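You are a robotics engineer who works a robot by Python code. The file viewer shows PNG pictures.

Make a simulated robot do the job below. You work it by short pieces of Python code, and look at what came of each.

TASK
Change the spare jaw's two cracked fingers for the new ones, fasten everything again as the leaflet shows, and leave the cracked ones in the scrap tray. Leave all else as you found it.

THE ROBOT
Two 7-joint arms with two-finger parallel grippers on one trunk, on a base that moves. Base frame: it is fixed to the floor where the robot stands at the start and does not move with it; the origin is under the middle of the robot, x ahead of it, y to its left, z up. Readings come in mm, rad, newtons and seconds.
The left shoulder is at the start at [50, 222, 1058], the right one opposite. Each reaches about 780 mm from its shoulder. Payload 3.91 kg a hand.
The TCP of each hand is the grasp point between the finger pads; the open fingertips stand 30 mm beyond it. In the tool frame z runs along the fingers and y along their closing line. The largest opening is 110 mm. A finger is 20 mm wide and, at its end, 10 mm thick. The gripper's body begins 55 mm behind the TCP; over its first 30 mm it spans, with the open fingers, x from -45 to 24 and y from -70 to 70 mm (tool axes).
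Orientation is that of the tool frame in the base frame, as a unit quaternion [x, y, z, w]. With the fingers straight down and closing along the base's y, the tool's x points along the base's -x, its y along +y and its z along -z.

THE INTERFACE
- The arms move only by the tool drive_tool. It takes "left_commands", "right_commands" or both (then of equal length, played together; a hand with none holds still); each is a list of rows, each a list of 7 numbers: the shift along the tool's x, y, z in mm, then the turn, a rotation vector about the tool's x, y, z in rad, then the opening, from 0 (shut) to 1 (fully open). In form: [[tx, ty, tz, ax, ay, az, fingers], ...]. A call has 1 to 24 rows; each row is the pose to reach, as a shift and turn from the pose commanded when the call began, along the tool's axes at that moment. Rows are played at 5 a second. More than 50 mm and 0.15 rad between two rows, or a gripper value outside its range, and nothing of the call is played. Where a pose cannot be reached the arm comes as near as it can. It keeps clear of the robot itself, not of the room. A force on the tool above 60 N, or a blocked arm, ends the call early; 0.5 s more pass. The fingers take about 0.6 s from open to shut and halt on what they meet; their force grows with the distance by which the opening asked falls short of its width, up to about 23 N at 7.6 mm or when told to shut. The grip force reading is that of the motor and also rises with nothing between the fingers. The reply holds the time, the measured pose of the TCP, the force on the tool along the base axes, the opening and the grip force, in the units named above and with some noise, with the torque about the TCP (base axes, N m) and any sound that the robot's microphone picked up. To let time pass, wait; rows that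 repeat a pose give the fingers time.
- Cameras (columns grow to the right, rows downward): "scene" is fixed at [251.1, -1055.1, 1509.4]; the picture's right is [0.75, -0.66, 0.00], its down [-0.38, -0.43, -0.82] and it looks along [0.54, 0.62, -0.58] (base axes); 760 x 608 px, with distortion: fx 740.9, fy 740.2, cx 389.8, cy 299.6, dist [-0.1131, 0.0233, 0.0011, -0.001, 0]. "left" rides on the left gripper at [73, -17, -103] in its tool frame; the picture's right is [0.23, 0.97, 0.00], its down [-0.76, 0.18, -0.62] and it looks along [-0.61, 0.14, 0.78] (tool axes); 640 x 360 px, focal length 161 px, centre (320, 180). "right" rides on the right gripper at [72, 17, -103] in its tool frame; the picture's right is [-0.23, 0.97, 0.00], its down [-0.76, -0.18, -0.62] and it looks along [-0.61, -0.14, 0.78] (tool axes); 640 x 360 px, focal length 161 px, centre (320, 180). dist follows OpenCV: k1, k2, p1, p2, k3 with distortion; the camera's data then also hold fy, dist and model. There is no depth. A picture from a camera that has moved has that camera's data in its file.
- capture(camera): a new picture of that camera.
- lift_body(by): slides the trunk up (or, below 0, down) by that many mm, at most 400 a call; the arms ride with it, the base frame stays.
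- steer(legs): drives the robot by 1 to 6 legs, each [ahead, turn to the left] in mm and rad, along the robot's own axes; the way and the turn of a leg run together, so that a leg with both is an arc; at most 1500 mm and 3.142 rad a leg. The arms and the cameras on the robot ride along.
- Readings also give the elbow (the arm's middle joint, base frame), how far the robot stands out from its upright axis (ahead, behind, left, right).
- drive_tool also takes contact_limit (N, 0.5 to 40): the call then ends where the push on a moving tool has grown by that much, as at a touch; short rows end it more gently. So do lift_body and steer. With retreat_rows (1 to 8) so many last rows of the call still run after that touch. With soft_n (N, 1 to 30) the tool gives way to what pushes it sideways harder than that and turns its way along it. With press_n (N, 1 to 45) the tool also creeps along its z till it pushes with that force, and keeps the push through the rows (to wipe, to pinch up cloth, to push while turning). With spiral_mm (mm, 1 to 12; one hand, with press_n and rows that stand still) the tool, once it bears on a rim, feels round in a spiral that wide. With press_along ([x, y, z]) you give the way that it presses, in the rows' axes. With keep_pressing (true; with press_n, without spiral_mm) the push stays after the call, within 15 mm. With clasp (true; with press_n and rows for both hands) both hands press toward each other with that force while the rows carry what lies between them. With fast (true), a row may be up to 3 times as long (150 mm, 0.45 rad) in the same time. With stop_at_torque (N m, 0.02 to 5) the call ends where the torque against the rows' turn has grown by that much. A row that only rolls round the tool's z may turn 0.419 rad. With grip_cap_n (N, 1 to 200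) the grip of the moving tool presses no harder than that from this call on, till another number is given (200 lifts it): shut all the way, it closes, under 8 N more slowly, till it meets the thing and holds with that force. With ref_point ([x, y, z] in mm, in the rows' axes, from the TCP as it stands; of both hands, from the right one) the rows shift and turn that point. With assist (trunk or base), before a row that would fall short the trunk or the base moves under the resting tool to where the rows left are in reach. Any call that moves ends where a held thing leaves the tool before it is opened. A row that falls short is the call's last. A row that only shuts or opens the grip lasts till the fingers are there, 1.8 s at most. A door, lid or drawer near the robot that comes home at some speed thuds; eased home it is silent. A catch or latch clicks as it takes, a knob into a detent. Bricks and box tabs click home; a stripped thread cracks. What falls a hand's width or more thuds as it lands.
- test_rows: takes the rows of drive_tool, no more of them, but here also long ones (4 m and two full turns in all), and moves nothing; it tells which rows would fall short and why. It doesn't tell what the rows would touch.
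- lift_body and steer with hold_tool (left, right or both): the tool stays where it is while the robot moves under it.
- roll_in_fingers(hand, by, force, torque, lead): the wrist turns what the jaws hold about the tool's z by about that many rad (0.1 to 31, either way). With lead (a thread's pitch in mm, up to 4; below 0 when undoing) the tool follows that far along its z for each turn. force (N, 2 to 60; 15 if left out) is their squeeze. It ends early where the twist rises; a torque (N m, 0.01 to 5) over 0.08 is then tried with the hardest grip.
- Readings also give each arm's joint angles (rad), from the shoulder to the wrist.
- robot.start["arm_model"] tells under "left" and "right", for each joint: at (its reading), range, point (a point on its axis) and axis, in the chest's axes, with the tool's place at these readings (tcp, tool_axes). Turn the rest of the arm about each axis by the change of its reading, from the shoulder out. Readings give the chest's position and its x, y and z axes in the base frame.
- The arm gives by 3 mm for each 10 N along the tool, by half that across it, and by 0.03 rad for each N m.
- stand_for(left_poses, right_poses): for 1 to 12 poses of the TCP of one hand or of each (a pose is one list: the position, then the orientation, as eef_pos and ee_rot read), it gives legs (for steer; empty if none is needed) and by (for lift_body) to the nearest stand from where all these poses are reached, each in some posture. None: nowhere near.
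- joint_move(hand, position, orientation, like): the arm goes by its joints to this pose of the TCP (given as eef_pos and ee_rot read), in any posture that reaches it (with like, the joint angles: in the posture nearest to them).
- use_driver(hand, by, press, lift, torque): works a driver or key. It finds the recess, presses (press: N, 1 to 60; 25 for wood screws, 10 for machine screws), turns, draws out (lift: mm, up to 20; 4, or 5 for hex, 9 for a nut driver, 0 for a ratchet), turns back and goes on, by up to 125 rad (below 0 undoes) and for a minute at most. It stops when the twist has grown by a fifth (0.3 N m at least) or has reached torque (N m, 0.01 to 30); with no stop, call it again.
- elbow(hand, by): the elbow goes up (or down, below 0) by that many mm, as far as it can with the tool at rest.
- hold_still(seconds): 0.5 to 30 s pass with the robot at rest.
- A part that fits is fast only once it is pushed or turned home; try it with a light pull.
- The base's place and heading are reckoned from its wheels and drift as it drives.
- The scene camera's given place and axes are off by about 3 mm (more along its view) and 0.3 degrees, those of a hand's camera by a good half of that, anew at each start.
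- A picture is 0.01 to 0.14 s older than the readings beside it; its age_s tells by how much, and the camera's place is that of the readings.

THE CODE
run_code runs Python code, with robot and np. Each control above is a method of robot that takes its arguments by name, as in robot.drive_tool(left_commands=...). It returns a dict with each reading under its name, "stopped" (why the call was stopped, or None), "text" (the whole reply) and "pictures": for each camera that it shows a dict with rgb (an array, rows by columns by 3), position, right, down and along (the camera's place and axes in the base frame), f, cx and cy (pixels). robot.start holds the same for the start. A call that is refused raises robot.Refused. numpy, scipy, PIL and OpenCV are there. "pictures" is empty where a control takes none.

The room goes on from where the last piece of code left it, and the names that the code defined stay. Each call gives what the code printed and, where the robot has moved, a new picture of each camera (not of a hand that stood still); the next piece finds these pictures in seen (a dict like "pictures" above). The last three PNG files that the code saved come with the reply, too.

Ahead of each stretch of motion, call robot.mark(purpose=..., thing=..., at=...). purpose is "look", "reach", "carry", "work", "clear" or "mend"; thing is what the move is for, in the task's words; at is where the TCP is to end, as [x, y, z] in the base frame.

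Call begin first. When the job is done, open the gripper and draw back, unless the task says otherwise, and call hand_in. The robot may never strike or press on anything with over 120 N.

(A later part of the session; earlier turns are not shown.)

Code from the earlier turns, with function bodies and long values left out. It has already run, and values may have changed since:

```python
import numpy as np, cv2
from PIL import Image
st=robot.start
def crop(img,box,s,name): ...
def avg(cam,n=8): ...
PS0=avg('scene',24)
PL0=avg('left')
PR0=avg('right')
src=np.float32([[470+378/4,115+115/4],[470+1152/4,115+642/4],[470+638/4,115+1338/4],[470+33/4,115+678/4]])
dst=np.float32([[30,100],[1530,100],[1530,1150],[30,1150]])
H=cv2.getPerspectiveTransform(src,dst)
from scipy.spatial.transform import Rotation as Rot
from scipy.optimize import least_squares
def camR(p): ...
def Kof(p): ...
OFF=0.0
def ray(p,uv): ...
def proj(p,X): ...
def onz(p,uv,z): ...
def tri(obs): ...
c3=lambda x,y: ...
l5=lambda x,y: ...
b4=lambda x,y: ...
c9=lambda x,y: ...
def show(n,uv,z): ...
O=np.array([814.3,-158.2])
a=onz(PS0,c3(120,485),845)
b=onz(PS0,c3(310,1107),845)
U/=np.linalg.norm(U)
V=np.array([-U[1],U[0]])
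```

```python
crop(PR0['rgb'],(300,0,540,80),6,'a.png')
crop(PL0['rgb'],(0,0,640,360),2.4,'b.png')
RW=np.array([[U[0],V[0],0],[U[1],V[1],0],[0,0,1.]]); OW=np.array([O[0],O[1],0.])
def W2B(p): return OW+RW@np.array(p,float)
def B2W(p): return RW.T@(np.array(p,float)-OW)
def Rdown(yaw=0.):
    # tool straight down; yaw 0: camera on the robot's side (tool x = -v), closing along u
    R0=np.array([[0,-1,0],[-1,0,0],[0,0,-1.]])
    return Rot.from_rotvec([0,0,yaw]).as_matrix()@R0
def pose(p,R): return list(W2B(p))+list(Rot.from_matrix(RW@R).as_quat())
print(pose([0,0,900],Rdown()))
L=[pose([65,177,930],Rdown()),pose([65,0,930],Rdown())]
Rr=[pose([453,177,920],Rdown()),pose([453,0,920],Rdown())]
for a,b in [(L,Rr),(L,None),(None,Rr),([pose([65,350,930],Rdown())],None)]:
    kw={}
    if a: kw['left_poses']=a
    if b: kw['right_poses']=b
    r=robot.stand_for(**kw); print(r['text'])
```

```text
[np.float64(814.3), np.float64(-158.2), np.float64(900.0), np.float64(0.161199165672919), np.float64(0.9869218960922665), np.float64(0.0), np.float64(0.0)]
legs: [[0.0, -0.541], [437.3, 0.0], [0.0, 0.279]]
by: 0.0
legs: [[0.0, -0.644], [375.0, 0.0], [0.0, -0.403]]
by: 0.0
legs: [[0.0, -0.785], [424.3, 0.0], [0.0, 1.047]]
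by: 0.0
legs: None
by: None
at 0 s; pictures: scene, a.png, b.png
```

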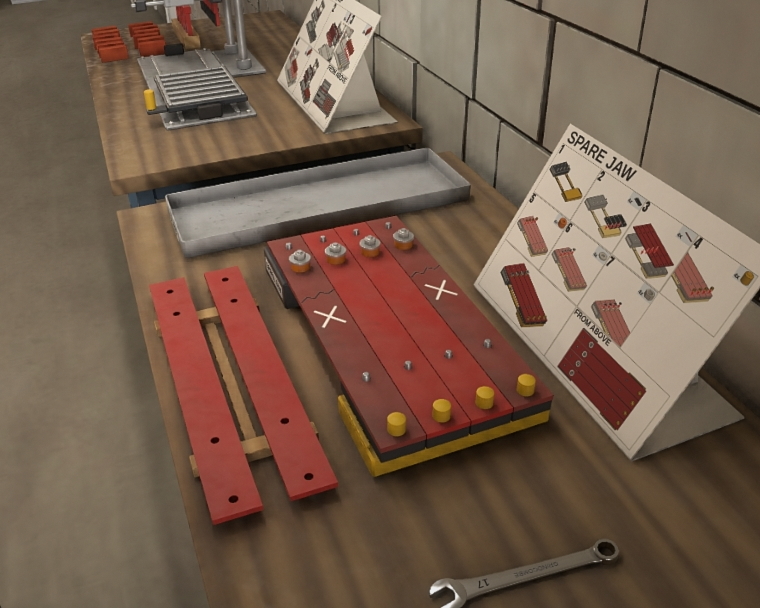

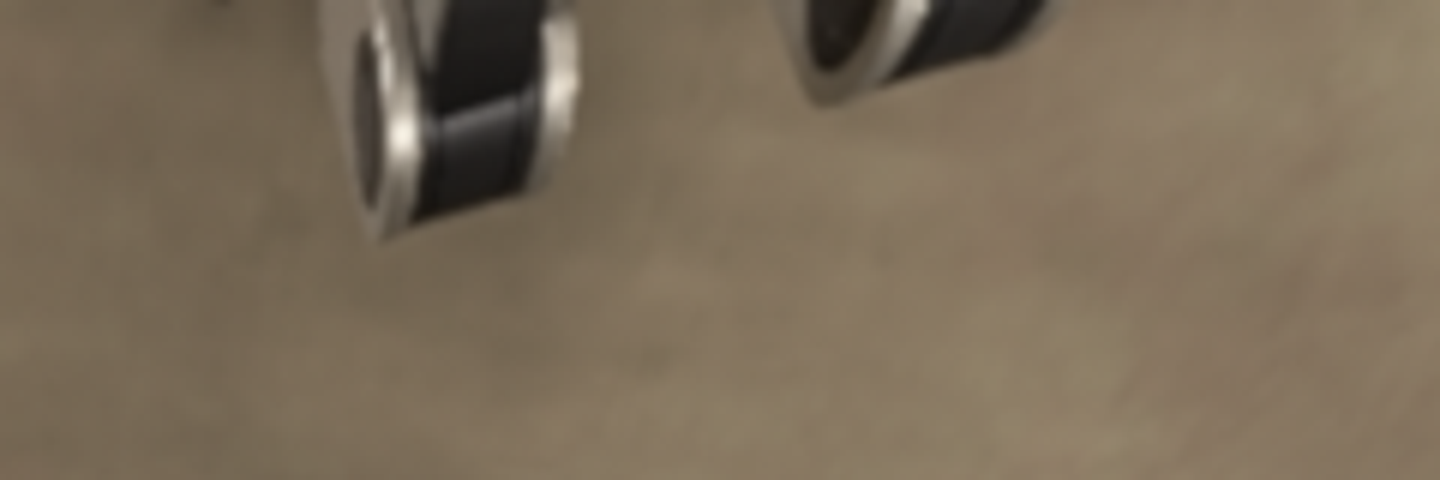

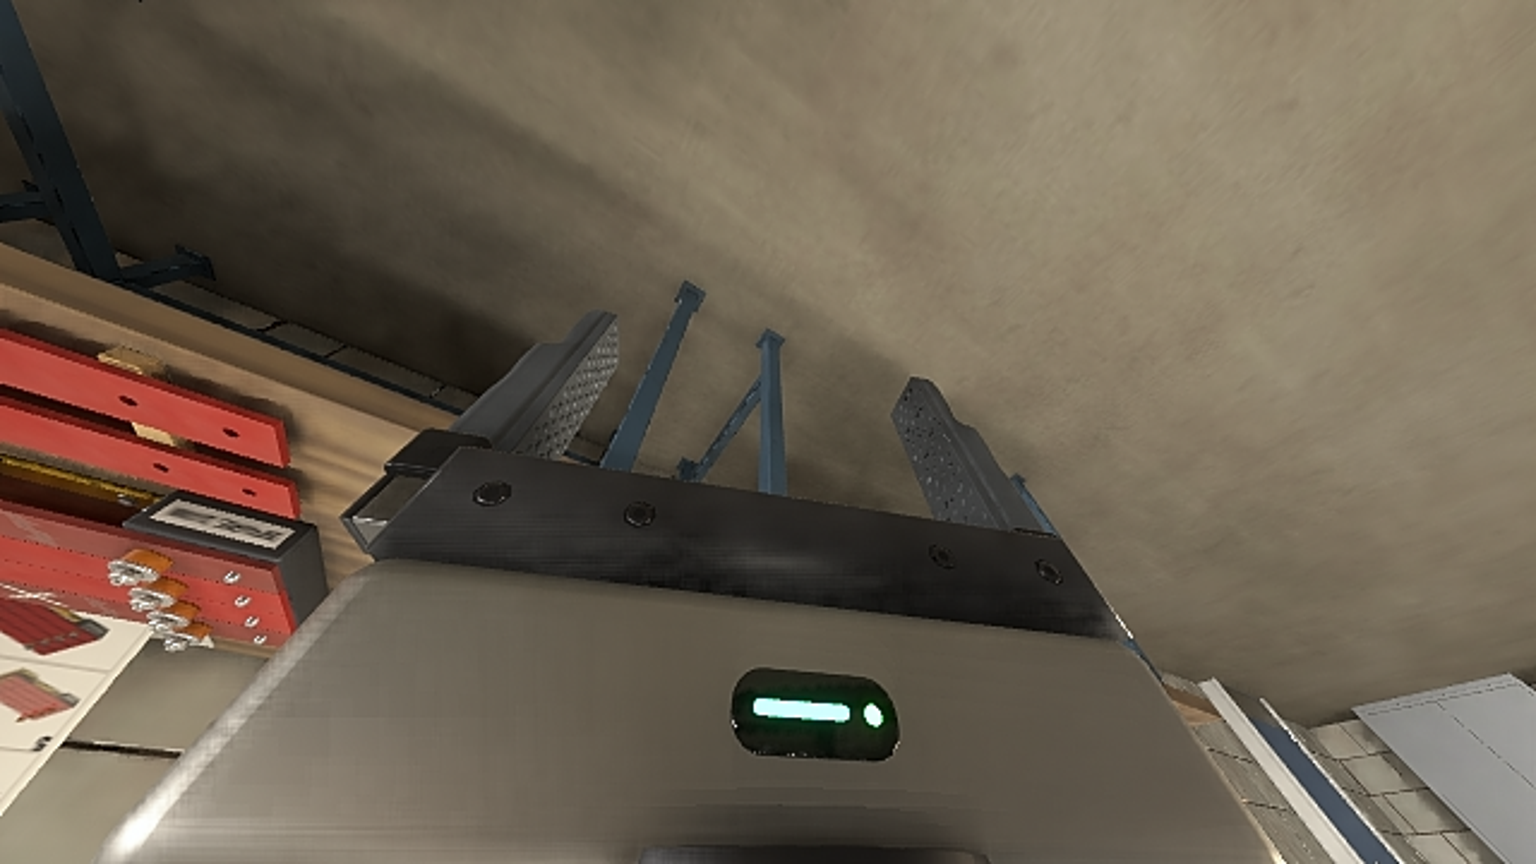

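```python
AM=st['arm_model']
def fk(h,q,full=False):
    m=AM[h]; R=np.eye(3); t=np.zeros(3); pts=[]
    for i in range(7):
        a=np.array(m['axis'][i]);a/=np.linalg.norm(a);p=np.array(m['point'][i])
        pts.append(R@p+t)
        Ri=Rot.from_rotvec(a*(q[i]-m['at'][i])).as_matrix()
        t=R@(p-Ri@p)+t; R=R@Ri
    T=R@np.array(m['tcp'])+t; A=R@np.array(m['tool_axes']).T
    return (T,A,np.array(pts)) if full else (T,A)
def ik(h,p,R,q0,w=0.5):
    rg=np.array(AM[h]['range']); q0=np.clip(q0,rg[:,0]+.02,rg[:,1]-.02)
    def f(q):
        T,A=fk(h,q); return np.r_[T-p,200*Rot.from_matrix(A@R.T).as_rotvec(),w*(q-q0)]
    s=least_squares(f,q0,bounds=(rg[:,0]+.01,rg[:,1]-.01)); return s.x,np.linalg.norm(s.fun[:6])
# chest frame for a stand (u,v,heading rel. to +v, z)
def chest(stand):
    u,v,a,z=stand; Rc=Rot.from_rotvec([0,0,np.pi/2+a]).as_matrix(); return np.array([u,v,z]),Rc
def chk(stand,h,p,R):
    c,Rc=chest(stand); q0=np.array(AM[h]['at']); q0[6]=0
    return ik(h,Rc.T@(np.array(p)-c),Rc.T@R,q0)
d=np.radians
jobs=[('left','nut4',[65,177,930],Rdown(d(150))),('left','nut4 up',[65,177,975],Rdown(d(150))),('left','F4c',[221,177,908],Rdown(d(90))),('left','F4c up',[221,177,960],Rdown(d(90))),
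('left','N1c',[224,-201,868],Rdown(d(90))),('left','N2c',[224,-112,868],Rdown(d(90))),('left','tray',[-236,128,860],Rdown(d(180))),('left','tray0',[-236,128,860],Rdown(d(0))),
('right','cap4',[453,177,915],Rdown(d(-90))),('right','end4',[480,177,902],Rdown(d(-90))),('right','span4',[160,120,930],Rdown(d(-120))),('right','span',[650,50,850],Rdown(d(-180)))]
for stand in [(220,-395,0,1058),(240,-410,0,1058),(220,-420,0,1090)]:
    print(stand)
    for h,n,p,R in jobs:
        q,e=chk(stand,h,p,R); print('  ',h,n,q,round(e,1))
for n in (['F4c','N1c','tray','nut4','cap4','span4','span'],['F4c','N2c','tray','nut4','cap4','span4','span'],['F4c up','nut4 up','cap4']):
    r=robot.stand_for(left_poses=[pose(p,R) for h,m,p,R in jobs if m in n and h=='left'],right_poses=[pose(p,R) for h,m,p,R in jobs if m in n and h=='right'])
    print(r['text'])
    if r['legs']:
        L=r['legs']; print(B2W([L[1][0]*np.cos(L[0][1]),L[1][0]*np.sin(L[0][1]),0]),np.degrees(sum(l[1] for l in L))+18.55)
```

```text
(220, -395, 0, 1058)
   left nut4 [-1.14  2.56  1.1   1.42 -1.19  1.25  0.2 ] 51.5
   left nut4 up [-1.14  2.56  1.23  1.37 -1.22  1.39  0.19] 49.6
   left F4c [-1.14  2.56  1.13  1.69 -1.27  0.93 -0.57] 138.1
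   left F4c up [-1.14  2.56  1.25  1.64 -1.25  1.05 -0.58] 132.8
   left N1c [-1.14  2.56  1.26  2.5  -1.37  0.99  0.25] 84.9
   left N2c [-1.14  2.56  1.21  2.34 -1.41  1.01  0.09] 75.3
   left tray [-1.14  2.31  0.66  1.04 -1.01  1.25 -0.02] 0.0
   left tray0 [-1.14  2.23  0.78  1.17 -1.19  1.25 -2.99] 16.5
   right cap4 [-1.14  2.56  0.98  1.26 -1.13  1.3  -1.05] 22.9
   right end4 [-1.14  2.56  0.9   1.21 -1.08  1.27 -1.13] 16.7
   right span4 [-1.14  2.56  1.23  1.83 -1.28  0.94  0.12] 150.0
   right span [-0.86  2.09  0.49  1.55 -1.2   1.17  0.24] 0.0
(240, -410, 0, 1058)
   left nut4 [-1.14  2.56  1.08  1.35 -1.18  1.25  0.13] 51.9
   left nut4 up [-1.14  2.56  1.2   1.3  -1.21  1.38  0.12] 50.1
   left F4c [-1.14  2.56  1.12  1.64 -1.26  0.95 -0.62] 133.3
   left F4c up [-1.14  2.56  1.24  1.59 -1.25  1.07 -0.63] 128.0
   left N1c [-1.14  2.56  1.25  2.5  -1.4   1.03  0.26] 67.3
   left N2c [-1.14  2.56  1.19  2.3  -1.4   1.05  0.05] 60.7
   left tray [-1.14  2.47  0.35  0.85 -0.63  1.2  -0.23] 0.0
   left tray0 [-1.14  2.25  0.74  1.12 -1.19  1.22 -2.99] 29.9
   right cap4 [-1.14  2.56  1.    1.29 -1.14  1.25 -1.01] 39.3
   right end4 [-1.14  2.56  0.93  1.24 -1.1   1.23 -1.09] 32.4
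   right span4 [-1.14  2.56  1.23  1.82 -1.29  0.89  0.11] 169.4
   right span [-0.91  2.16  0.53  1.52 -1.16  1.15  0.27] 0.0
(220, -420, 0, 1090)
   left nut4 [-1.14  2.56  1.    1.42 -1.18  1.1   0.16] 70.4
   left nut4 up [-1.14  2.56  1.12  1.37 -1.2   1.24  0.16] 65.3
   left F4c [-1.14  2.56  1.05  1.68 -1.27  0.83 -0.6 ] 156.1
   left F4c up [-1.14  2.56  1.16  1.63 -1.26  0.95 -0.61] 147.5
   left N1c [-1.14  2.56  1.12  2.5  -1.53  0.91  0.26] 88.7
   left N2c [-1.14  2.56  1.09  2.29 -1.47  0.91  0.03] 84.4
   left tray [-1.14  2.56  0.18  0.94 -0.47  1.04 -0.23] 8.5
   left tray0 [-1.14  2.35  0.57  1.13 -1.05  1.07 -2.99] 30.5
   right cap4 [-1.14  2.56  0.88  1.28 -1.09  1.13 -1.08] 44.3
   right end4 [-1.14  2.56  0.8   1.24 -1.05  1.11 -1.15] 39.5
   right span4 [-1.14  2.56  1.15  1.81 -1.3   0.85  0.08] 164.2
   right span [-1.03  2.18  0.54  1.41 -1.14  1.08  0.19] 0.0
legs: None
by: None
legs: None
by: None
legs: [[0.0, -0.983], [540.8, 0.0], [0.0, 0.721]]
by: 100.0
[ 440.34 -394.82    0.  ] 3.538505767572431
at 0 s; pictures: scene
```

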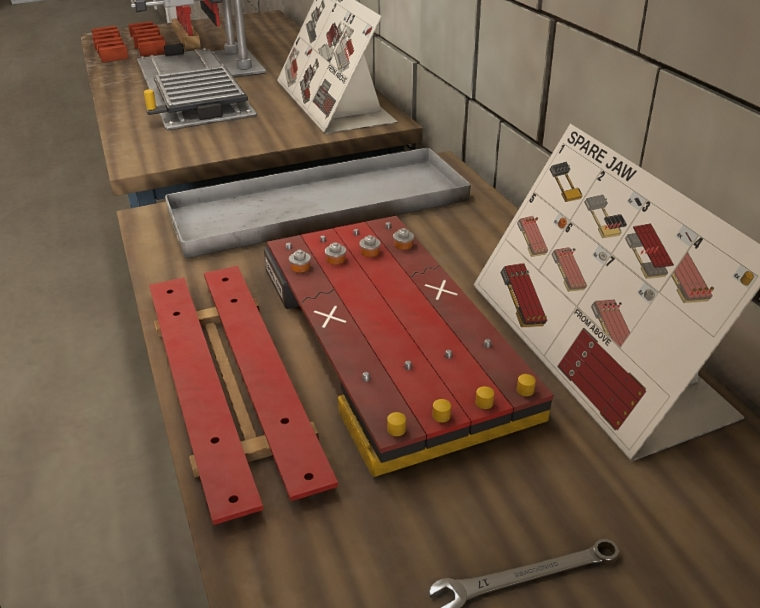

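```python
def chk(stand,h,p,R,seeds=None):
    c,Rc=chest(stand); best=None
    for q0 in seeds or [[1.3,0.6,-1.3,1.2,-0.3,1.4,0],[1.8,0.6,-1.6,1.2,-1.2,1.5,0],[1.8,0.6,-1.6,1.2,1.2,-1.5,0],[2.3,.8,-2.2,1.5,-1.1,1.5,0]]:
        q,e=ik(h,Rc.T@(np.array(p)-c),Rc.T@R,np.array(q0,float))
        if best is None or e<best[1]-0.3: best=(q,e)
    return best
for stand in [(220,-400,0,1058),(220,-400,0,1130)]:
    print(stand)
    for h,n,p,R in jobs:
        q,e=chk(stand,h,p,R); print('  ',h,n,q,round(e,1),'elbow',fk(h,q,True)[2][3])
print(fk('left',[2.666,1.096,-2.436,1.883,-1.119,1.602,-2.55]))
for h,m,p,R in jobs:
    r=robot.stand_for(**{h+'_poses':[pose(p,R)]})
    L=r['legs']
    if L and len(L)==3: print(m,B2W([L[1][0]*np.cos(L[0][1]),L[1][0]*np.sin(L[0][1]),0]),np.degrees(sum(l[1] for l in L))+18.55,r['by'])
    else: print(m,L)
```

```text
(220, -400, 0, 1058)
   left nut4 [ 1.83  0.34 -1.89  0.99 -1.24  1.52  0.08] 0.0 elbow [328.9  302.68  68.86]
   left nut4 up [ 1.9   0.31 -1.87  0.93 -1.2   1.61  0.05] 0.0 elbow [325.26 295.38  88.77]
   left F4c [ 1.75 -0.14 -1.92  0.56 -1.16  1.53 -0.91] 0.0 elbow [338.75 162.18  44.98]
   left F4c up [ 1.82 -0.18 -1.91  0.46 -1.12  1.63 -0.96] 0.0 elbow [331.59 149.06  66.03]
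   left N1c [ 1.67  0.14 -1.63  2.32 -1.53  1.47  0.61] 0.0 elbow [346.25 242.78  28.53]
   left N2c [ 1.69  0.25 -1.67  2.09 -1.51  1.45  0.26] 0.0 elbow [341.25 277.97  32.64]
   left tray [ 1.68  0.94 -1.81  1.01 -1.43  1.48  0.05] 0.0 elbow [240.25 451.42  16.29]
   left tray0 [ 1.54  0.95 -1.55  1.01  1.56 -1.56  0.06] 0.0 elbow [239.49 452.58  -4.85]
   right cap4 [ 1.78  0.52 -1.81  1.03 -1.34  1.54 -1.08] 0.0 elbow [ 313.92 -351.91   50.33]
   right end4 [ 1.76  0.57 -1.82  1.03 -1.36  1.52 -1.13] 0.0 elbow [ 308.28 -365.2    43.11]
   right span4 [ 1.84 -0.15 -1.88  0.83 -1.14  1.51 -0.12] 0.0 elbow [ 332.56 -159.39   72.3 ]
   right span [ 1.49  1.23 -1.53  1.53 -1.6   1.54  0.3 ] 0.0 elbow [ 169.   -495.67   -8.32]
(220, -400, 0, 1130)
   left nut4 [ 1.72  0.34 -1.93  1.02 -1.29  1.39  0.1 ] 0.0 elbow [334.41 304.86  35.81]
   left nut4 up [ 1.79  0.34 -1.9   1.01 -1.26  1.47  0.09] 0.0 elbow [331.02 304.79  56.65]
   left F4c [ 1.63 -0.14 -1.97  0.57 -1.2   1.4  -0.9 ] 0.0 elbow [342.07 161.99   8.69]
   left F4c up [ 1.72 -0.13 -1.93  0.58 -1.17  1.49 -0.9 ] 0.0 elbow [340.41 163.92  35.6 ]
   left N1c [ 1.45  0.14 -1.78  2.28 -1.81  1.48  0.6 ] 0.0 elbow [344.79 243.31 -40.69]
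   left N2c [ 1.53  0.24 -1.79  2.06 -1.72  1.39  0.27] 0.0 elbow [343.32 274.02 -16.76]
   left tray [ 1.55  0.91 -1.87  0.96 -1.4   1.31  0.03] 0.0 elbow [248.14 445.03  -9.52]
   left tray0 [ 1.4   0.92 -1.56  0.96  1.56 -1.41  0.04] 0.0 elbow [243.4  446.9  -33.31]
   right cap4 [ 1.66  0.52 -1.86  1.04 -1.38  1.4  -1.07] 0.0 elbow [ 317.8  -352.33   19.02]
   right end4 [ 1.64  0.56 -1.86  1.03 -1.39  1.38 -1.13] 0.0 elbow [ 312.3  -363.85   12.1 ]
   right span4 [ 1.72 -0.15 -1.94  0.87 -1.2   1.38 -0.1 ] 0.0 elbow [ 339.52 -160.42   37.04]
   right span [ 1.38  1.19 -1.62  1.48 -1.62  1.35  0.29] 0.0 elbow [ 175.6 -491.7  -24.7]
(array([380.33, 336.28, -48.  ]), array([[-1., -0.,  0.],
       [-0.,  1.,  0.],
       [-0.,  0., -1.]]))
nut4 [ 227.15 -466.38    0.  ] -41.4386811501972 0.0
nut4 up [ 227.15 -466.38    0.  ] -41.4386811501972 0.0
F4c [ 227.15 -466.38    0.  ] -41.4386811501972 0.0
F4c up [ 227.15 -466.38    0.  ] -41.4386811501972 100.0
N1c [ 274.73 -608.57    0.  ] 18.55 0.0
N2c [ 227.15 -466.38    0.  ] 18.55 0.0
tray [ 131.8  -419.05    0.  ] -11.415692685342055 0.0
tray0 [ 131.8  -419.05    0.  ] -11.415692685342055 0.0
cap4 [ 297.94 -442.35    0.  ] 33.56149423242756 0.0
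end4 [ 297.94 -442.35    0.  ] 33.56149423242756 0.0
span4 [  60.75 -442.99    0.  ] 18.55 0.0
span [ 321.84 -513.49    0.  ] 18.55 0.0
at 0 s; pictures: scene
```

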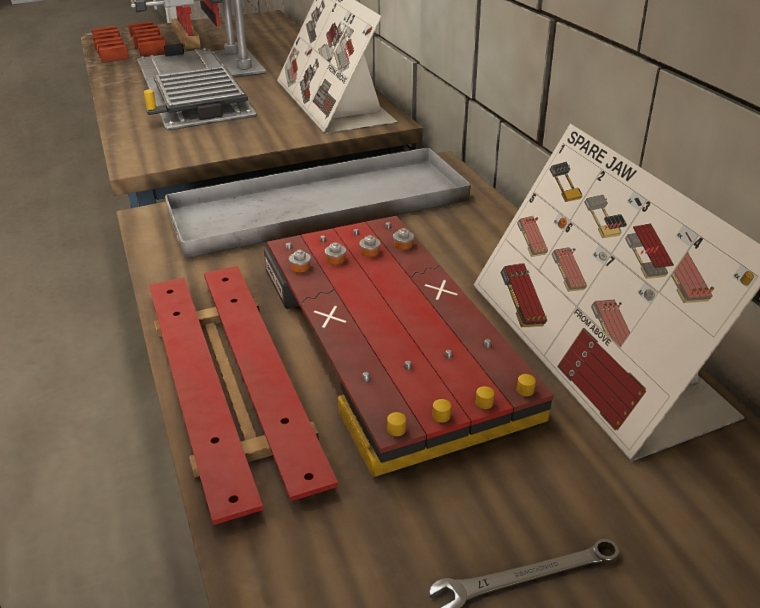

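```python
# leaflet top corner on the plane u=143.6
o,v=ray(PS0,(570.5,123.5)); o=B2W(o); v=RW.T@v; print('leaflet top',o+v*(143.6-o[0])/v[0])
STAND=(225,-400,0,1058.6)
def virt(p,R,stand=STAND):
    c,Rc=chest(stand); pc=Rc.T@(np.array(p,float)-c); return pc+np.array([0,0,1058.6]),Rc.T@R
for h,p,R in [('right',[453,-20,1010],Rdown(d(180))),('left',[65,-20,1040],Rdown(d(180)))]:
    q,e=chk(STAND,h,p,R); P,Rb=virt(p,R); print(h,q,e,P)
    robot.mark(purpose='reach',thing='cap of the cracked finger' if h=='right' else 'nut of the cracked finger',at=[float(x) for x in P])
    try:
        r=robot.joint_move(hand=h,position=[float(x) for x in P],orientation=[float(x) for x in Rot.from_matrix(Rb).as_quat()],like=[float(x) for x in q])
        print(r['text'])
    except robot.Refused as ex: print('refused',ex)
```

```text
leaflet top [ 143.6   421.56 1083.79]
right [ 1.86  0.97 -1.43  1.96 -1.26  1.85  1.05] 0.0027667730747680127 [ 380. -228. 1010.]
time: 4.4
left_eef_pos: [380.2, 335.4, 1010.1]
left_ee_rot: [-0.001, 1.0, 0.0, 0.0]
left_force: [-0.5, 0.5, 0.5]
left_ft_torque: [-0.02, -0.03, -0.06]
left_width: 110.0
left_gripper_force: 0.1
left_joint angles: [-0.475, 2.047, 0.712, 1.88, -1.115, 1.607, -2.552]
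left_elbow: [129.4, 482.1, 1182.5]
right_eef_pos: [379.6, -228.6, 1010.2]
right_ee_rot: [1.0, 0.0, 0.002, 0.0]
right_force: [0.4, 0.4, -0.4]
right_ft_torque: [0.02, 0.02, 0.0]
right_width: 110.3
right_gripper_force: 0.1
right_joint angles: [1.873, 0.97, -1.433, 1.96, -1.258, 1.855, 1.047]
right_elbow: [225.5, -459.6, 1113.0]
trunk travel left (down, up): [-300.0, 182.0]
robot x, y, heading: [-1.3, -0.0, -0.003]
stands out: [480.0, 293.0, 553.0, 521.0]
chest position: [-0.8, 0.4, 1055.3]
chest axes: [[1.0, 0.0, 0.0], [0.0, 1.0, 0.0], [0.0, 0.0, 1.0]]
left [ 2.02  0.75 -1.54  1.88 -1.14  1.79  1.18] 0.002802831496719278 [ 380.  160. 1040.]
time: 9.7
left_eef_pos: [379.0, 160.2, 1039.7]
left_ee_rot: [1.0, 0.0, -0.001, 0.001]
left_force: [0.4, 0.1, 0.4]
left_ft_torque: [-0.02, 0.02, -0.01]
left_width: 110.0
left_gripper_force: 0.0
left_joint angles: [2.066, 0.757, -1.59, 1.883, -1.122, 1.759, 1.166]
left_elbow: [254.0, 410.8, 1166.9]
right_eef_pos: [379.7, -228.2, 1009.9]
right_ee_rot: [1.0, 0.001, 0.002, 0.0]
right_force: [0.5, 0.3, -0.3]
right_ft_torque: [-0.01, 0.0, 0.01]
right_width: 110.3
right_gripper_force: 0.1
right_joint angles: [1.864, 0.972, -1.431, 1.965, -1.265, 1.85, 1.045]
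right_elbow: [226.3, -456.5, 1114.4]
trunk travel left (down, up): [-300.0, 182.0]
robot x, y, heading: [-1.3, -0.0, -0.003]
stands out: [481.0, 293.0, 472.0, 521.0]
chest position: [0.5, 0.5, 1057.7]
chest axes: [[1.0, 0.0, 0.0], [0.0, 1.0, 0.0001], [0.0, -0.0001, 1.0]]
at 10 s; pictures: scene, right, left
```

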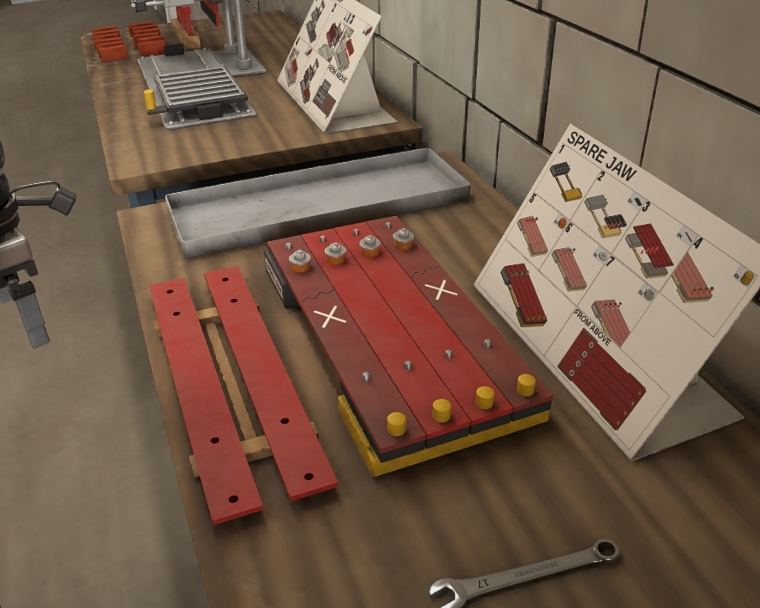

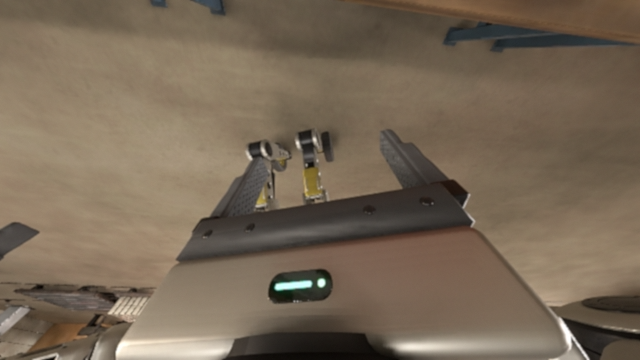

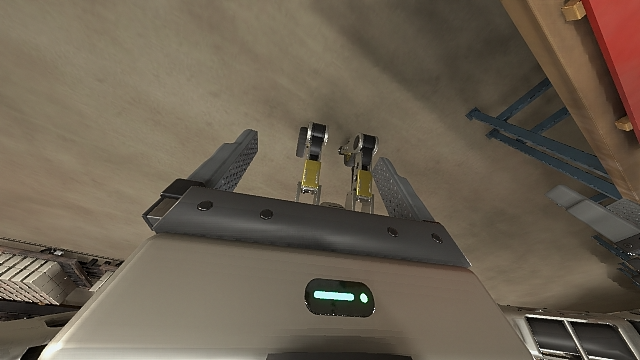

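```python
def read(n=6):
    rs=[robot.capture(camera='scene') for i in range(n)]
    out={}
    for h in ('left','right'):
        out[h]=dict(p=np.mean([r[h+'_eef_pos'] for r in rs],0),R=Rot.from_quat([r[h+'_ee_rot'] for r in rs]).mean().as_matrix(),
            F=np.mean([r[h+'_force'] for r in rs],0),T=np.mean([r[h+'_ft_torque'] for r in rs],0),w=np.mean([r[h+'_width'] for r in rs]),g=np.mean([r[h+'_gripper_force'] for r in rs]),q=np.mean([r[h+'_joint angles'] for r in rs],0),
            sd=np.std([r[h+'_eef_pos'] for r in rs],0),sF=np.std([r[h+'_force'] for r in rs],0))
    out['t']=rs[-1]['time']
    return out
r=robot.capture(camera='scene'); print(r.keys())
S=read(10); print(S)
def row(p0,R0,p,R,g): return [float(x) for x in np.r_[R0.T@(p-p0),Rot.from_matrix(R0.T@R).as_rotvec(),g]]
def vtest(h,lst,stand=STAND):
    rows=[row(S[h]['p'],S[h]['R'],*virt(p,R,stand),0.6) for p,R in lst]
    return robot.test_rows(**{h+'_commands':rows})['text']
Rd=lambda a:Rdown(d(a))
for stand in [(225,-400,0,1058.6),(225,-420,0,1058.6)]:
  print(stand)
  print('nut4',vtest('left',[([65,177,975],Rd(180)),([65,177,925],Rd(180))],stand))
  print('F4',vtest('left',[([221,177,960],Rd(90)),([221,177,905],Rd(90)),([-236,128,950],Rd(180)),([-236,128,860],Rd(180))],stand))
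  print('N2',vtest('left',[([224,-112,940],Rd(90)),([224,-112,868],Rd(90))],stand))
  print('N1',vtest('left',[([224,-201,940],Rd(90)),([224,-201,868],Rd(90))],stand))
  print('cap4',vtest('right',[([453,177,975],Rd(180)),([453,177,915],Rd(180))],stand))
  print('span',vtest('right',[([650,50,900],Rd(180)),([650,50,850],Rd(180)),([400,100,960],Rd(230)),([180,140,930],Rd(260))],stand))
```

```text
dict_keys(['stopped', 'text', 'taken', 'pictures'])
Traceback (most recent call last):
  File "code9", line 12, in <module>
    S=read(10); print(S)
  File "code9", line 6, in read
    out[h]=dict(p=np.mean([r[h+'_eef_pos'] for r in rs],0),R=Rot.from_quat([r[h+'_ee_rot'] for r in rs]).mean().as_matrix(),
                           ~^^^^^^^^^^^^^^
KeyError: 'left_eef_pos'
at 10 s; pictures: none, as the robot has not moved
```

```python
r=robot.capture(camera='left'); print(r['text'],r['taken'])
ps=[robot.capture(camera='left')['pictures']['left'] for i in range(5)]
for p in ps: print(p['position'],p['right'],p['along'],p['age_s'])
MOUNT={}
for h in ('left','right'):
    p=st['pictures'][h]; R=Rot.from_quat(st[h+'_ee_rot']).as_matrix()
    print(h,R.T@(p['position']-st[h+'_eef_pos'])); print((R.T@camR(p)).round(4))
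    m=AM[h]; Rm=np.array(m['tool_axes']).T; print('via model',Rm.T@(p['position']-np.array(m['tcp'])-np.array(st['chest position'])))
S={'left':dict(p=np.array([380,160,1040.]),R=Rot.from_quat([1,0,0,0]).as_matrix()),'right':dict(p=np.array([380,-228,1010.]),R=Rot.from_quat([1,0,0,0]).as_matrix())}
def row(p0,R0,p,R,g): return [float(x) for x in np.r_[R0.T@(p-p0),Rot.from_matrix(R0.T@R).as_rotvec(),g]]
def vtest(h,lst,stand=STAND):
    rows=[row(S[h]['p'],S[h]['R'],*virt(p,R,stand),0.6) for p,R in lst]
    return robot.test_rows(**{h+'_commands':rows})['text']
Rd=lambda a:Rdown(d(a))
for stand in [(225,-400,0,1058.6),(225,-420,0,1058.6)]:
  print(stand)
  print('nut4',vtest('left',[([65,177,975],Rd(180)),([65,177,925],Rd(180))],stand))
  print('F4',vtest('left',[([221,177,960],Rd(90)),([221,177,905],Rd(90)),([-236,128,950],Rd(180)),([-236,128,860],Rd(180))],stand))
  print('N2',vtest('left',[([224,-112,940],Rd(90)),([224,-112,868],Rd(90))],stand))
  print('N1',vtest('left',[([224,-201,940],Rd(90)),([224,-201,868],Rd(90))],stand))
  print('cap4',vtest('right',[([453,177,975],Rd(180)),([453,177,915],Rd(180))],stand))
  print('span',vtest('right',[([650,50,900],Rd(180)),([650,50,850],Rd(180)),([400,100,960],Rd(230)),([180,140,930],Rd(260))],stand))
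```

```text
taken 
[ 452.4  178.6 1144.2] [ 0.23 -0.97  0.  ] [-0.61 -0.14 -0.78] 0.032
[ 452.4  178.6 1144.2] [ 0.23 -0.97  0.  ] [-0.61 -0.14 -0.78] 0.032
[ 452.4  178.6 1144.2] [ 0.23 -0.97  0.  ] [-0.61 -0.14 -0.78] 0.032
[ 452.4  178.6 1144.2] [ 0.23 -0.97  0.  ] [-0.61 -0.14 -0.78] 0.032
[ 452.4  178.6 1144.2] [ 0.23 -0.97  0.  ] [-0.61 -0.14 -0.78] 0.032
left [  71.53  -16.56 -103.6 ]
[[ 0.23 -0.76 -0.61]
 [ 0.97  0.18  0.14]
 [-0.   -0.62  0.78]]
via model [  70.88  -17.39 -103.03]
right [  72.4   18.5 -103.9]
[[-0.23 -0.76 -0.61]
 [ 0.97 -0.18 -0.14]
 [-0.   -0.62  0.78]]
via model [  71.28   17.36 -103.42]
(225, -400, 0, 1058.6)
nut4 every row is in reach
F4 every row is in reach
N2 every row is in reach
N1 every row is in reach
cap4 every row is in reach
span every row is in reach
(225, -420, 0, 1058.6)
nut4 every row is in reach
F4 left hand would fall short: row 1, 2 (row 1: the arm is stretched; short by 11.0 mm and 0.052 rad; another posture of the arm reaches the last pose; with assist the robot looks for a place from which the rows are in reach)
N2 every row is in reach
N1 every row is in reach
cap4 every row is in reach
span every row is in reach
at 10 s; pictures: scene
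```

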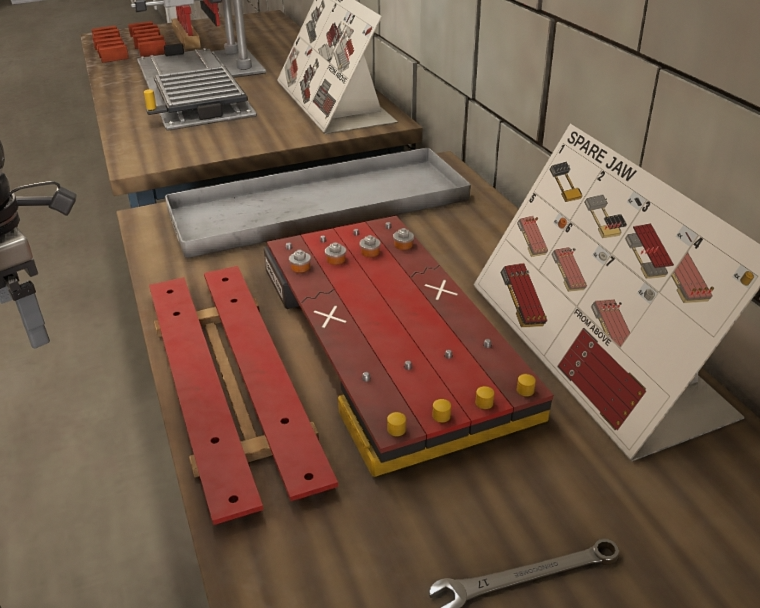

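```python
PL,PR=seen['left'],seen['right']
crop(PL['rgb'],(270,110,410,220),8,'a.png'); crop(PR['rgb'],(220,115,360,225),8,'b.png')
print(tri([(PL,(318,130)),(PR,(258,150))]),tri([(PL,(367,142)),(PR,(307,138))]))
print(tri([(PL,(311,175)),(PR,(262,195))]),tri([(PL,(364,184)),(PR,(313,180))]))
for uv in [(472,113),(492,135)]: print('leg',B2W(onz(PL,uv,0)))
for uv in [(160,3),(218,8),(452,38),(497,47)]: print('leg',B2W(onz(PR,uv,0)))
```

```text
(array([172.74, 122.08, 430.25]), [5.1, 5.1]) (array([ 173.19, -118.65,  429.46]), [0.3, 0.3])
(array([ 31.59, 119.92, 589.81]), [6.1, 6.1]) (array([  47.48, -120.82,  587.08]), [5.0, 5.0])
leg [ 855.01 -184.39    0.  ]
leg [1143.71 -191.33    0.  ]
leg [-574.55 -207.      0.  ]
leg [-306.76 -197.28    0.  ]
leg [ 869.96 -190.59    0.  ]
leg [1129.69 -201.38    0.  ]
at 10 s; pictures: a.png, b.png
```

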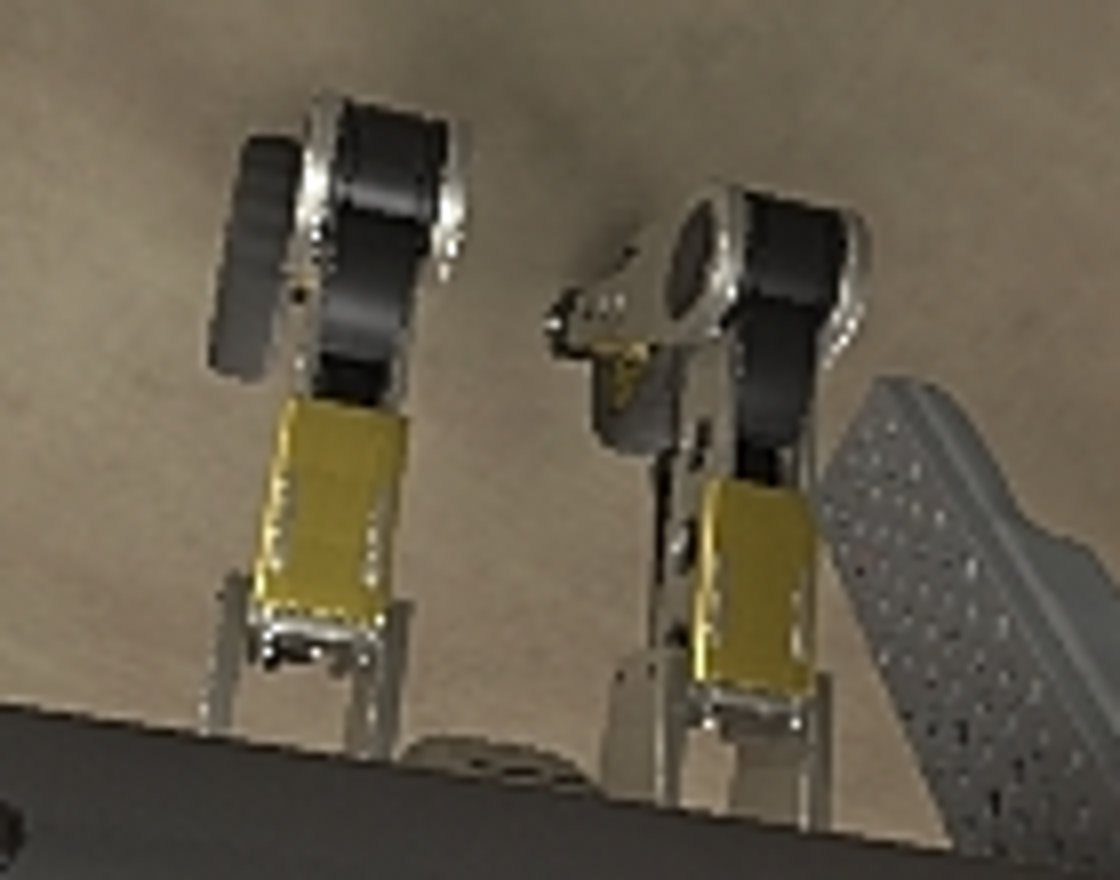

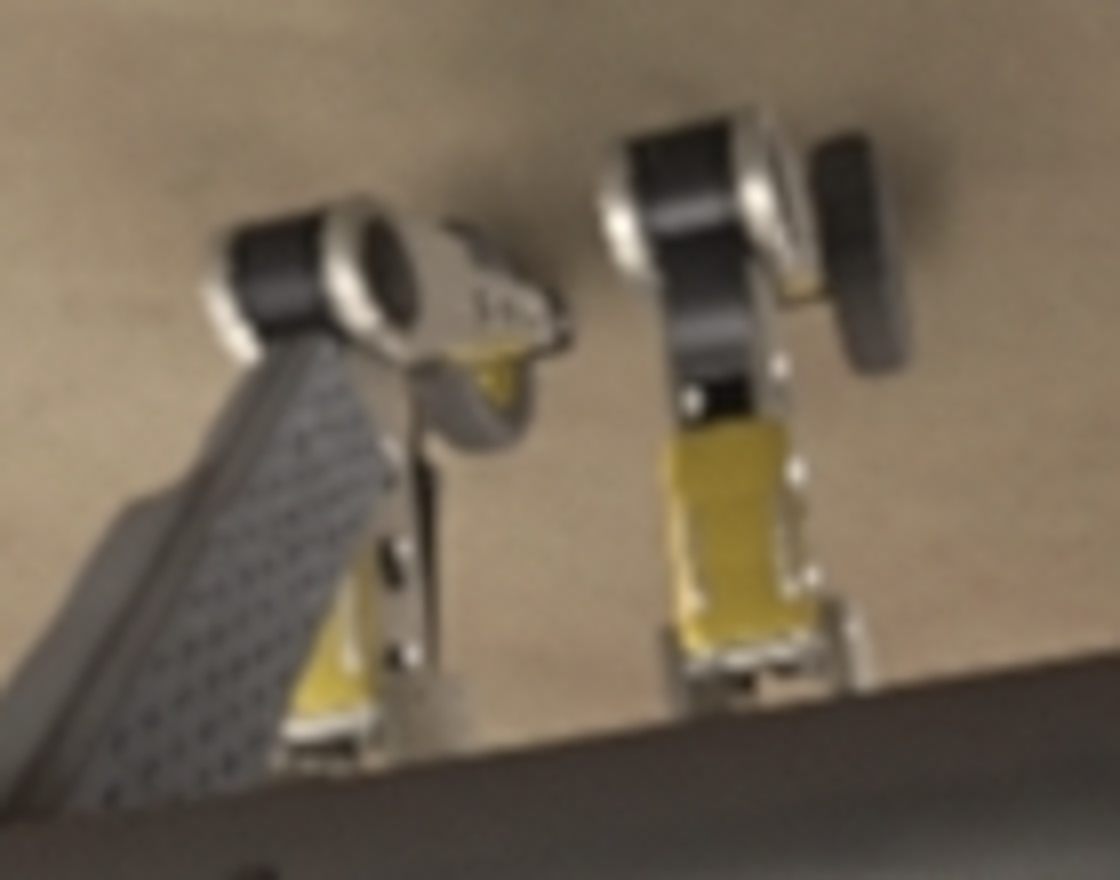

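```python
tgt=W2B([222,-398,0]); th=np.arctan2(V[1],V[0])
def arcs(x):
    px,py,a=-1.3,0,-0.003
    for L,t in ((x[0],x[1]),(x[0],x[2])):
        px+=L*np.sinc(t/2/np.pi)*np.cos(a+t/2); py+=L*np.sinc(t/2/np.pi)*np.sin(a+t/2); a+=t
    return [px-tgt[0],py-tgt[1],300*(a-th)]
x=least_squares(arcs,[230,-1,.7]).x; print(x)
robot.mark(purpose='reach',thing='spare jaw',at=[float(c) for c in W2B([453,-20,1010])])
r=robot.steer(legs=[[float(x[0]),float(x[1])],[float(x[0]),float(x[2])]]); print(r['text']); LAST=r
```

```text
[227.59  -1.     0.68]
time: 14.7
left_eef_pos: [783.3, -215.3, 1039.3]
left_ee_rot: [0.986, -0.164, -0.001, 0.001]
left_force: [0.4, 0.0, 0.2]
left_ft_torque: [0.02, 0.03, 0.01]
left_width: 110.0
left_gripper_force: 0.0
left_joint angles: [2.063, 0.756, -1.588, 1.883, -1.124, 1.758, 1.164]
left_elbow: [743.2, 61.7, 1166.7]
right_eef_pos: [658.9, -581.5, 1010.2]
right_ee_rot: [0.987, -0.161, 0.001, -0.001]
right_force: [-0.6, 0.5, 0.7]
right_ft_torque: [0.03, 0.0, -0.04]
right_width: 110.3
right_gripper_force: 0.2
right_joint angles: [1.861, 0.972, -1.429, 1.963, -1.264, 1.852, 1.045]
right_elbow: [441.3, -748.4, 1115.1]
trunk travel left (down, up): [-300.0, 182.0]
robot x, y, heading: [371.0, -245.6, -0.33]
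stands out: [481.0, 293.0, 471.0, 521.0]
chest position: [372.9, -245.3, 1057.9]
chest axes: [[0.9474, -0.3201, -0.0001], [0.3201, 0.9474, 0.0001], [0.0001, -0.0001, 1.0]]
at 15 s; pictures: scene, right, left
```

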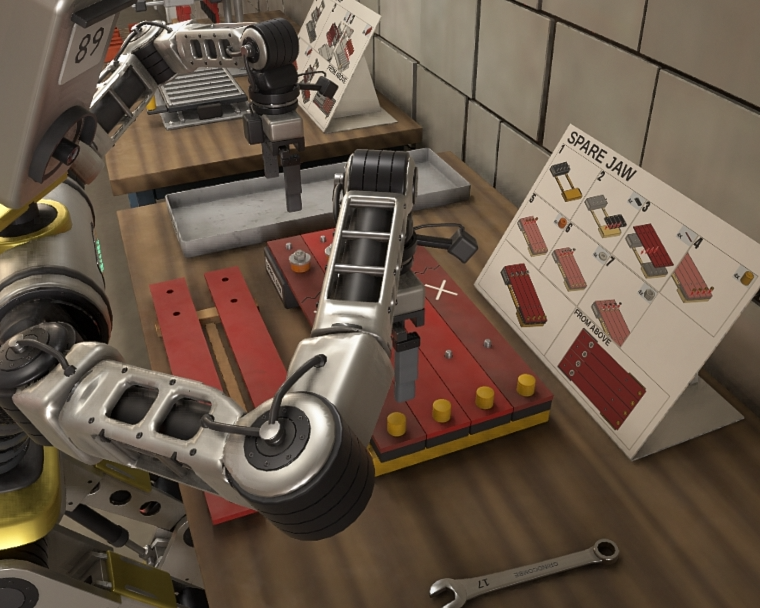

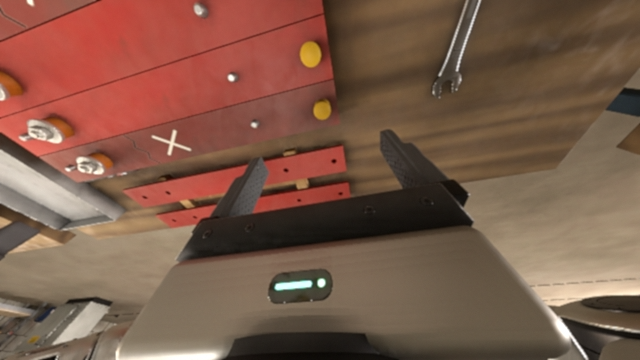

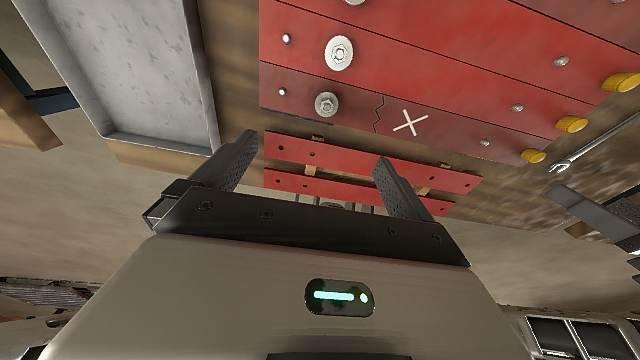

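```python
from PIL import ImageDraw
PL1,PR1,PS1=seen['left'],seen['right'],seen['scene']
def projW(p,X): 
    X=np.atleast_2d(np.array(X,float)); return proj(p,OW+X@RW.T)
def onzW(p,uv,z): return B2W(onz(p,uv,z))
def triW(obs):
    X,e=tri(obs); return B2W(X),e
def ortho(p,z,u0,u1,v0,v1,s,grid=20,marks=(),name=None):
    # top view, u to the right, v upward
    nu,nv=int((u1-u0)*s),int((v1-v0)*s)
    uu,vv=np.meshgrid(u0+(np.arange(nu)+.5)/s,v1-(np.arange(nv)+.5)/s)
    X=np.stack([uu.ravel(),vv.ravel(),np.full(uu.size,z)],1)
    c=(OW+X@RW.T-p['position'])@camR(p)
    x=c[:,0]/c[:,2];y=c[:,1]/c[:,2]
    if p.get('dist') is not None:
        k1,k2,p1,p2,k3=p['dist'];r2=x*x+y*y;f=1+k1*r2+k2*r2*r2
        x,y=x*f+2*p1*x*y+p2*(r2+2*x*x),y*f+p1*(r2+2*y*y)+2*p2*x*y
    mx=(x*p['f']+p['cx']+OFF-.5);my=(y*p.get('fy',p['f'])+p['cy']+OFF-.5); mx[c[:,2]<1]=-99
    im=cv2.remap(p['rgb'],mx.reshape(nv,nu).astype(np.float32),my.reshape(nv,nu).astype(np.float32),cv2.INTER_CUBIC)
    raw=im.copy(); I=Image.fromarray(im); D=ImageDraw.Draw(I,'RGBA')
    if grid:
        for u in np.arange(np.ceil(u0/grid)*grid,u1,grid):
            D.line([((u-u0)*s,0),((u-u0)*s,nv)],fill=(0,255,255,60)); D.text(((u-u0)*s+2,2),f'{u:g}',fill=(255,255,0))
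        for v in np.arange(np.ceil(v0/grid)*grid,v1,grid):
            D.line([(0,(v1-v)*s),(nu,(v1-v)*s)],fill=(0,255,255,60)); D.text((2,(v1-v)*s+2),f'{v:g}',fill=(255,255,0))
    for m in marks:
        a,b,rr=(m[0]-u0)*s,(v1-m[1])*s,m[2]*s; D.ellipse([a-rr,b-rr,a+rr,b+rr],outline=(0,255,0,255))
    if name: I.save(name)
    return I,raw
def stack(ims,name,horiz=False):
    ims=[i[0] if isinstance(i,tuple) else i for i in ims]
    if horiz:
        o=Image.new('RGB',(sum(i.width for i in ims),max(i.height for i in ims)));x=0
        for i in ims:o.paste(i,(x,0));x+=i.width
    else:
        o=Image.new('RGB',(max(i.width for i in ims),sum(i.height for i in ims)));y=0
        for i in ims:o.paste(i,(0,y));y+=i.height
    o.save(name)
stack([ortho(PL1,877,-60,520,-60,140,2.6),ortho(PR1,877,-60,520,-60,140,2.6)],'a.png')
stack([ortho(PL1,845,-60,520,-260,-60,2.6),ortho(PR1,845,-60,520,-260,-60,2.6)],'b.png')
ortho(PS0,877,-60,520,-60,240,2.6,name='c.png');
```

```text
at 15 s; pictures: a.png, b.png, c.png
```

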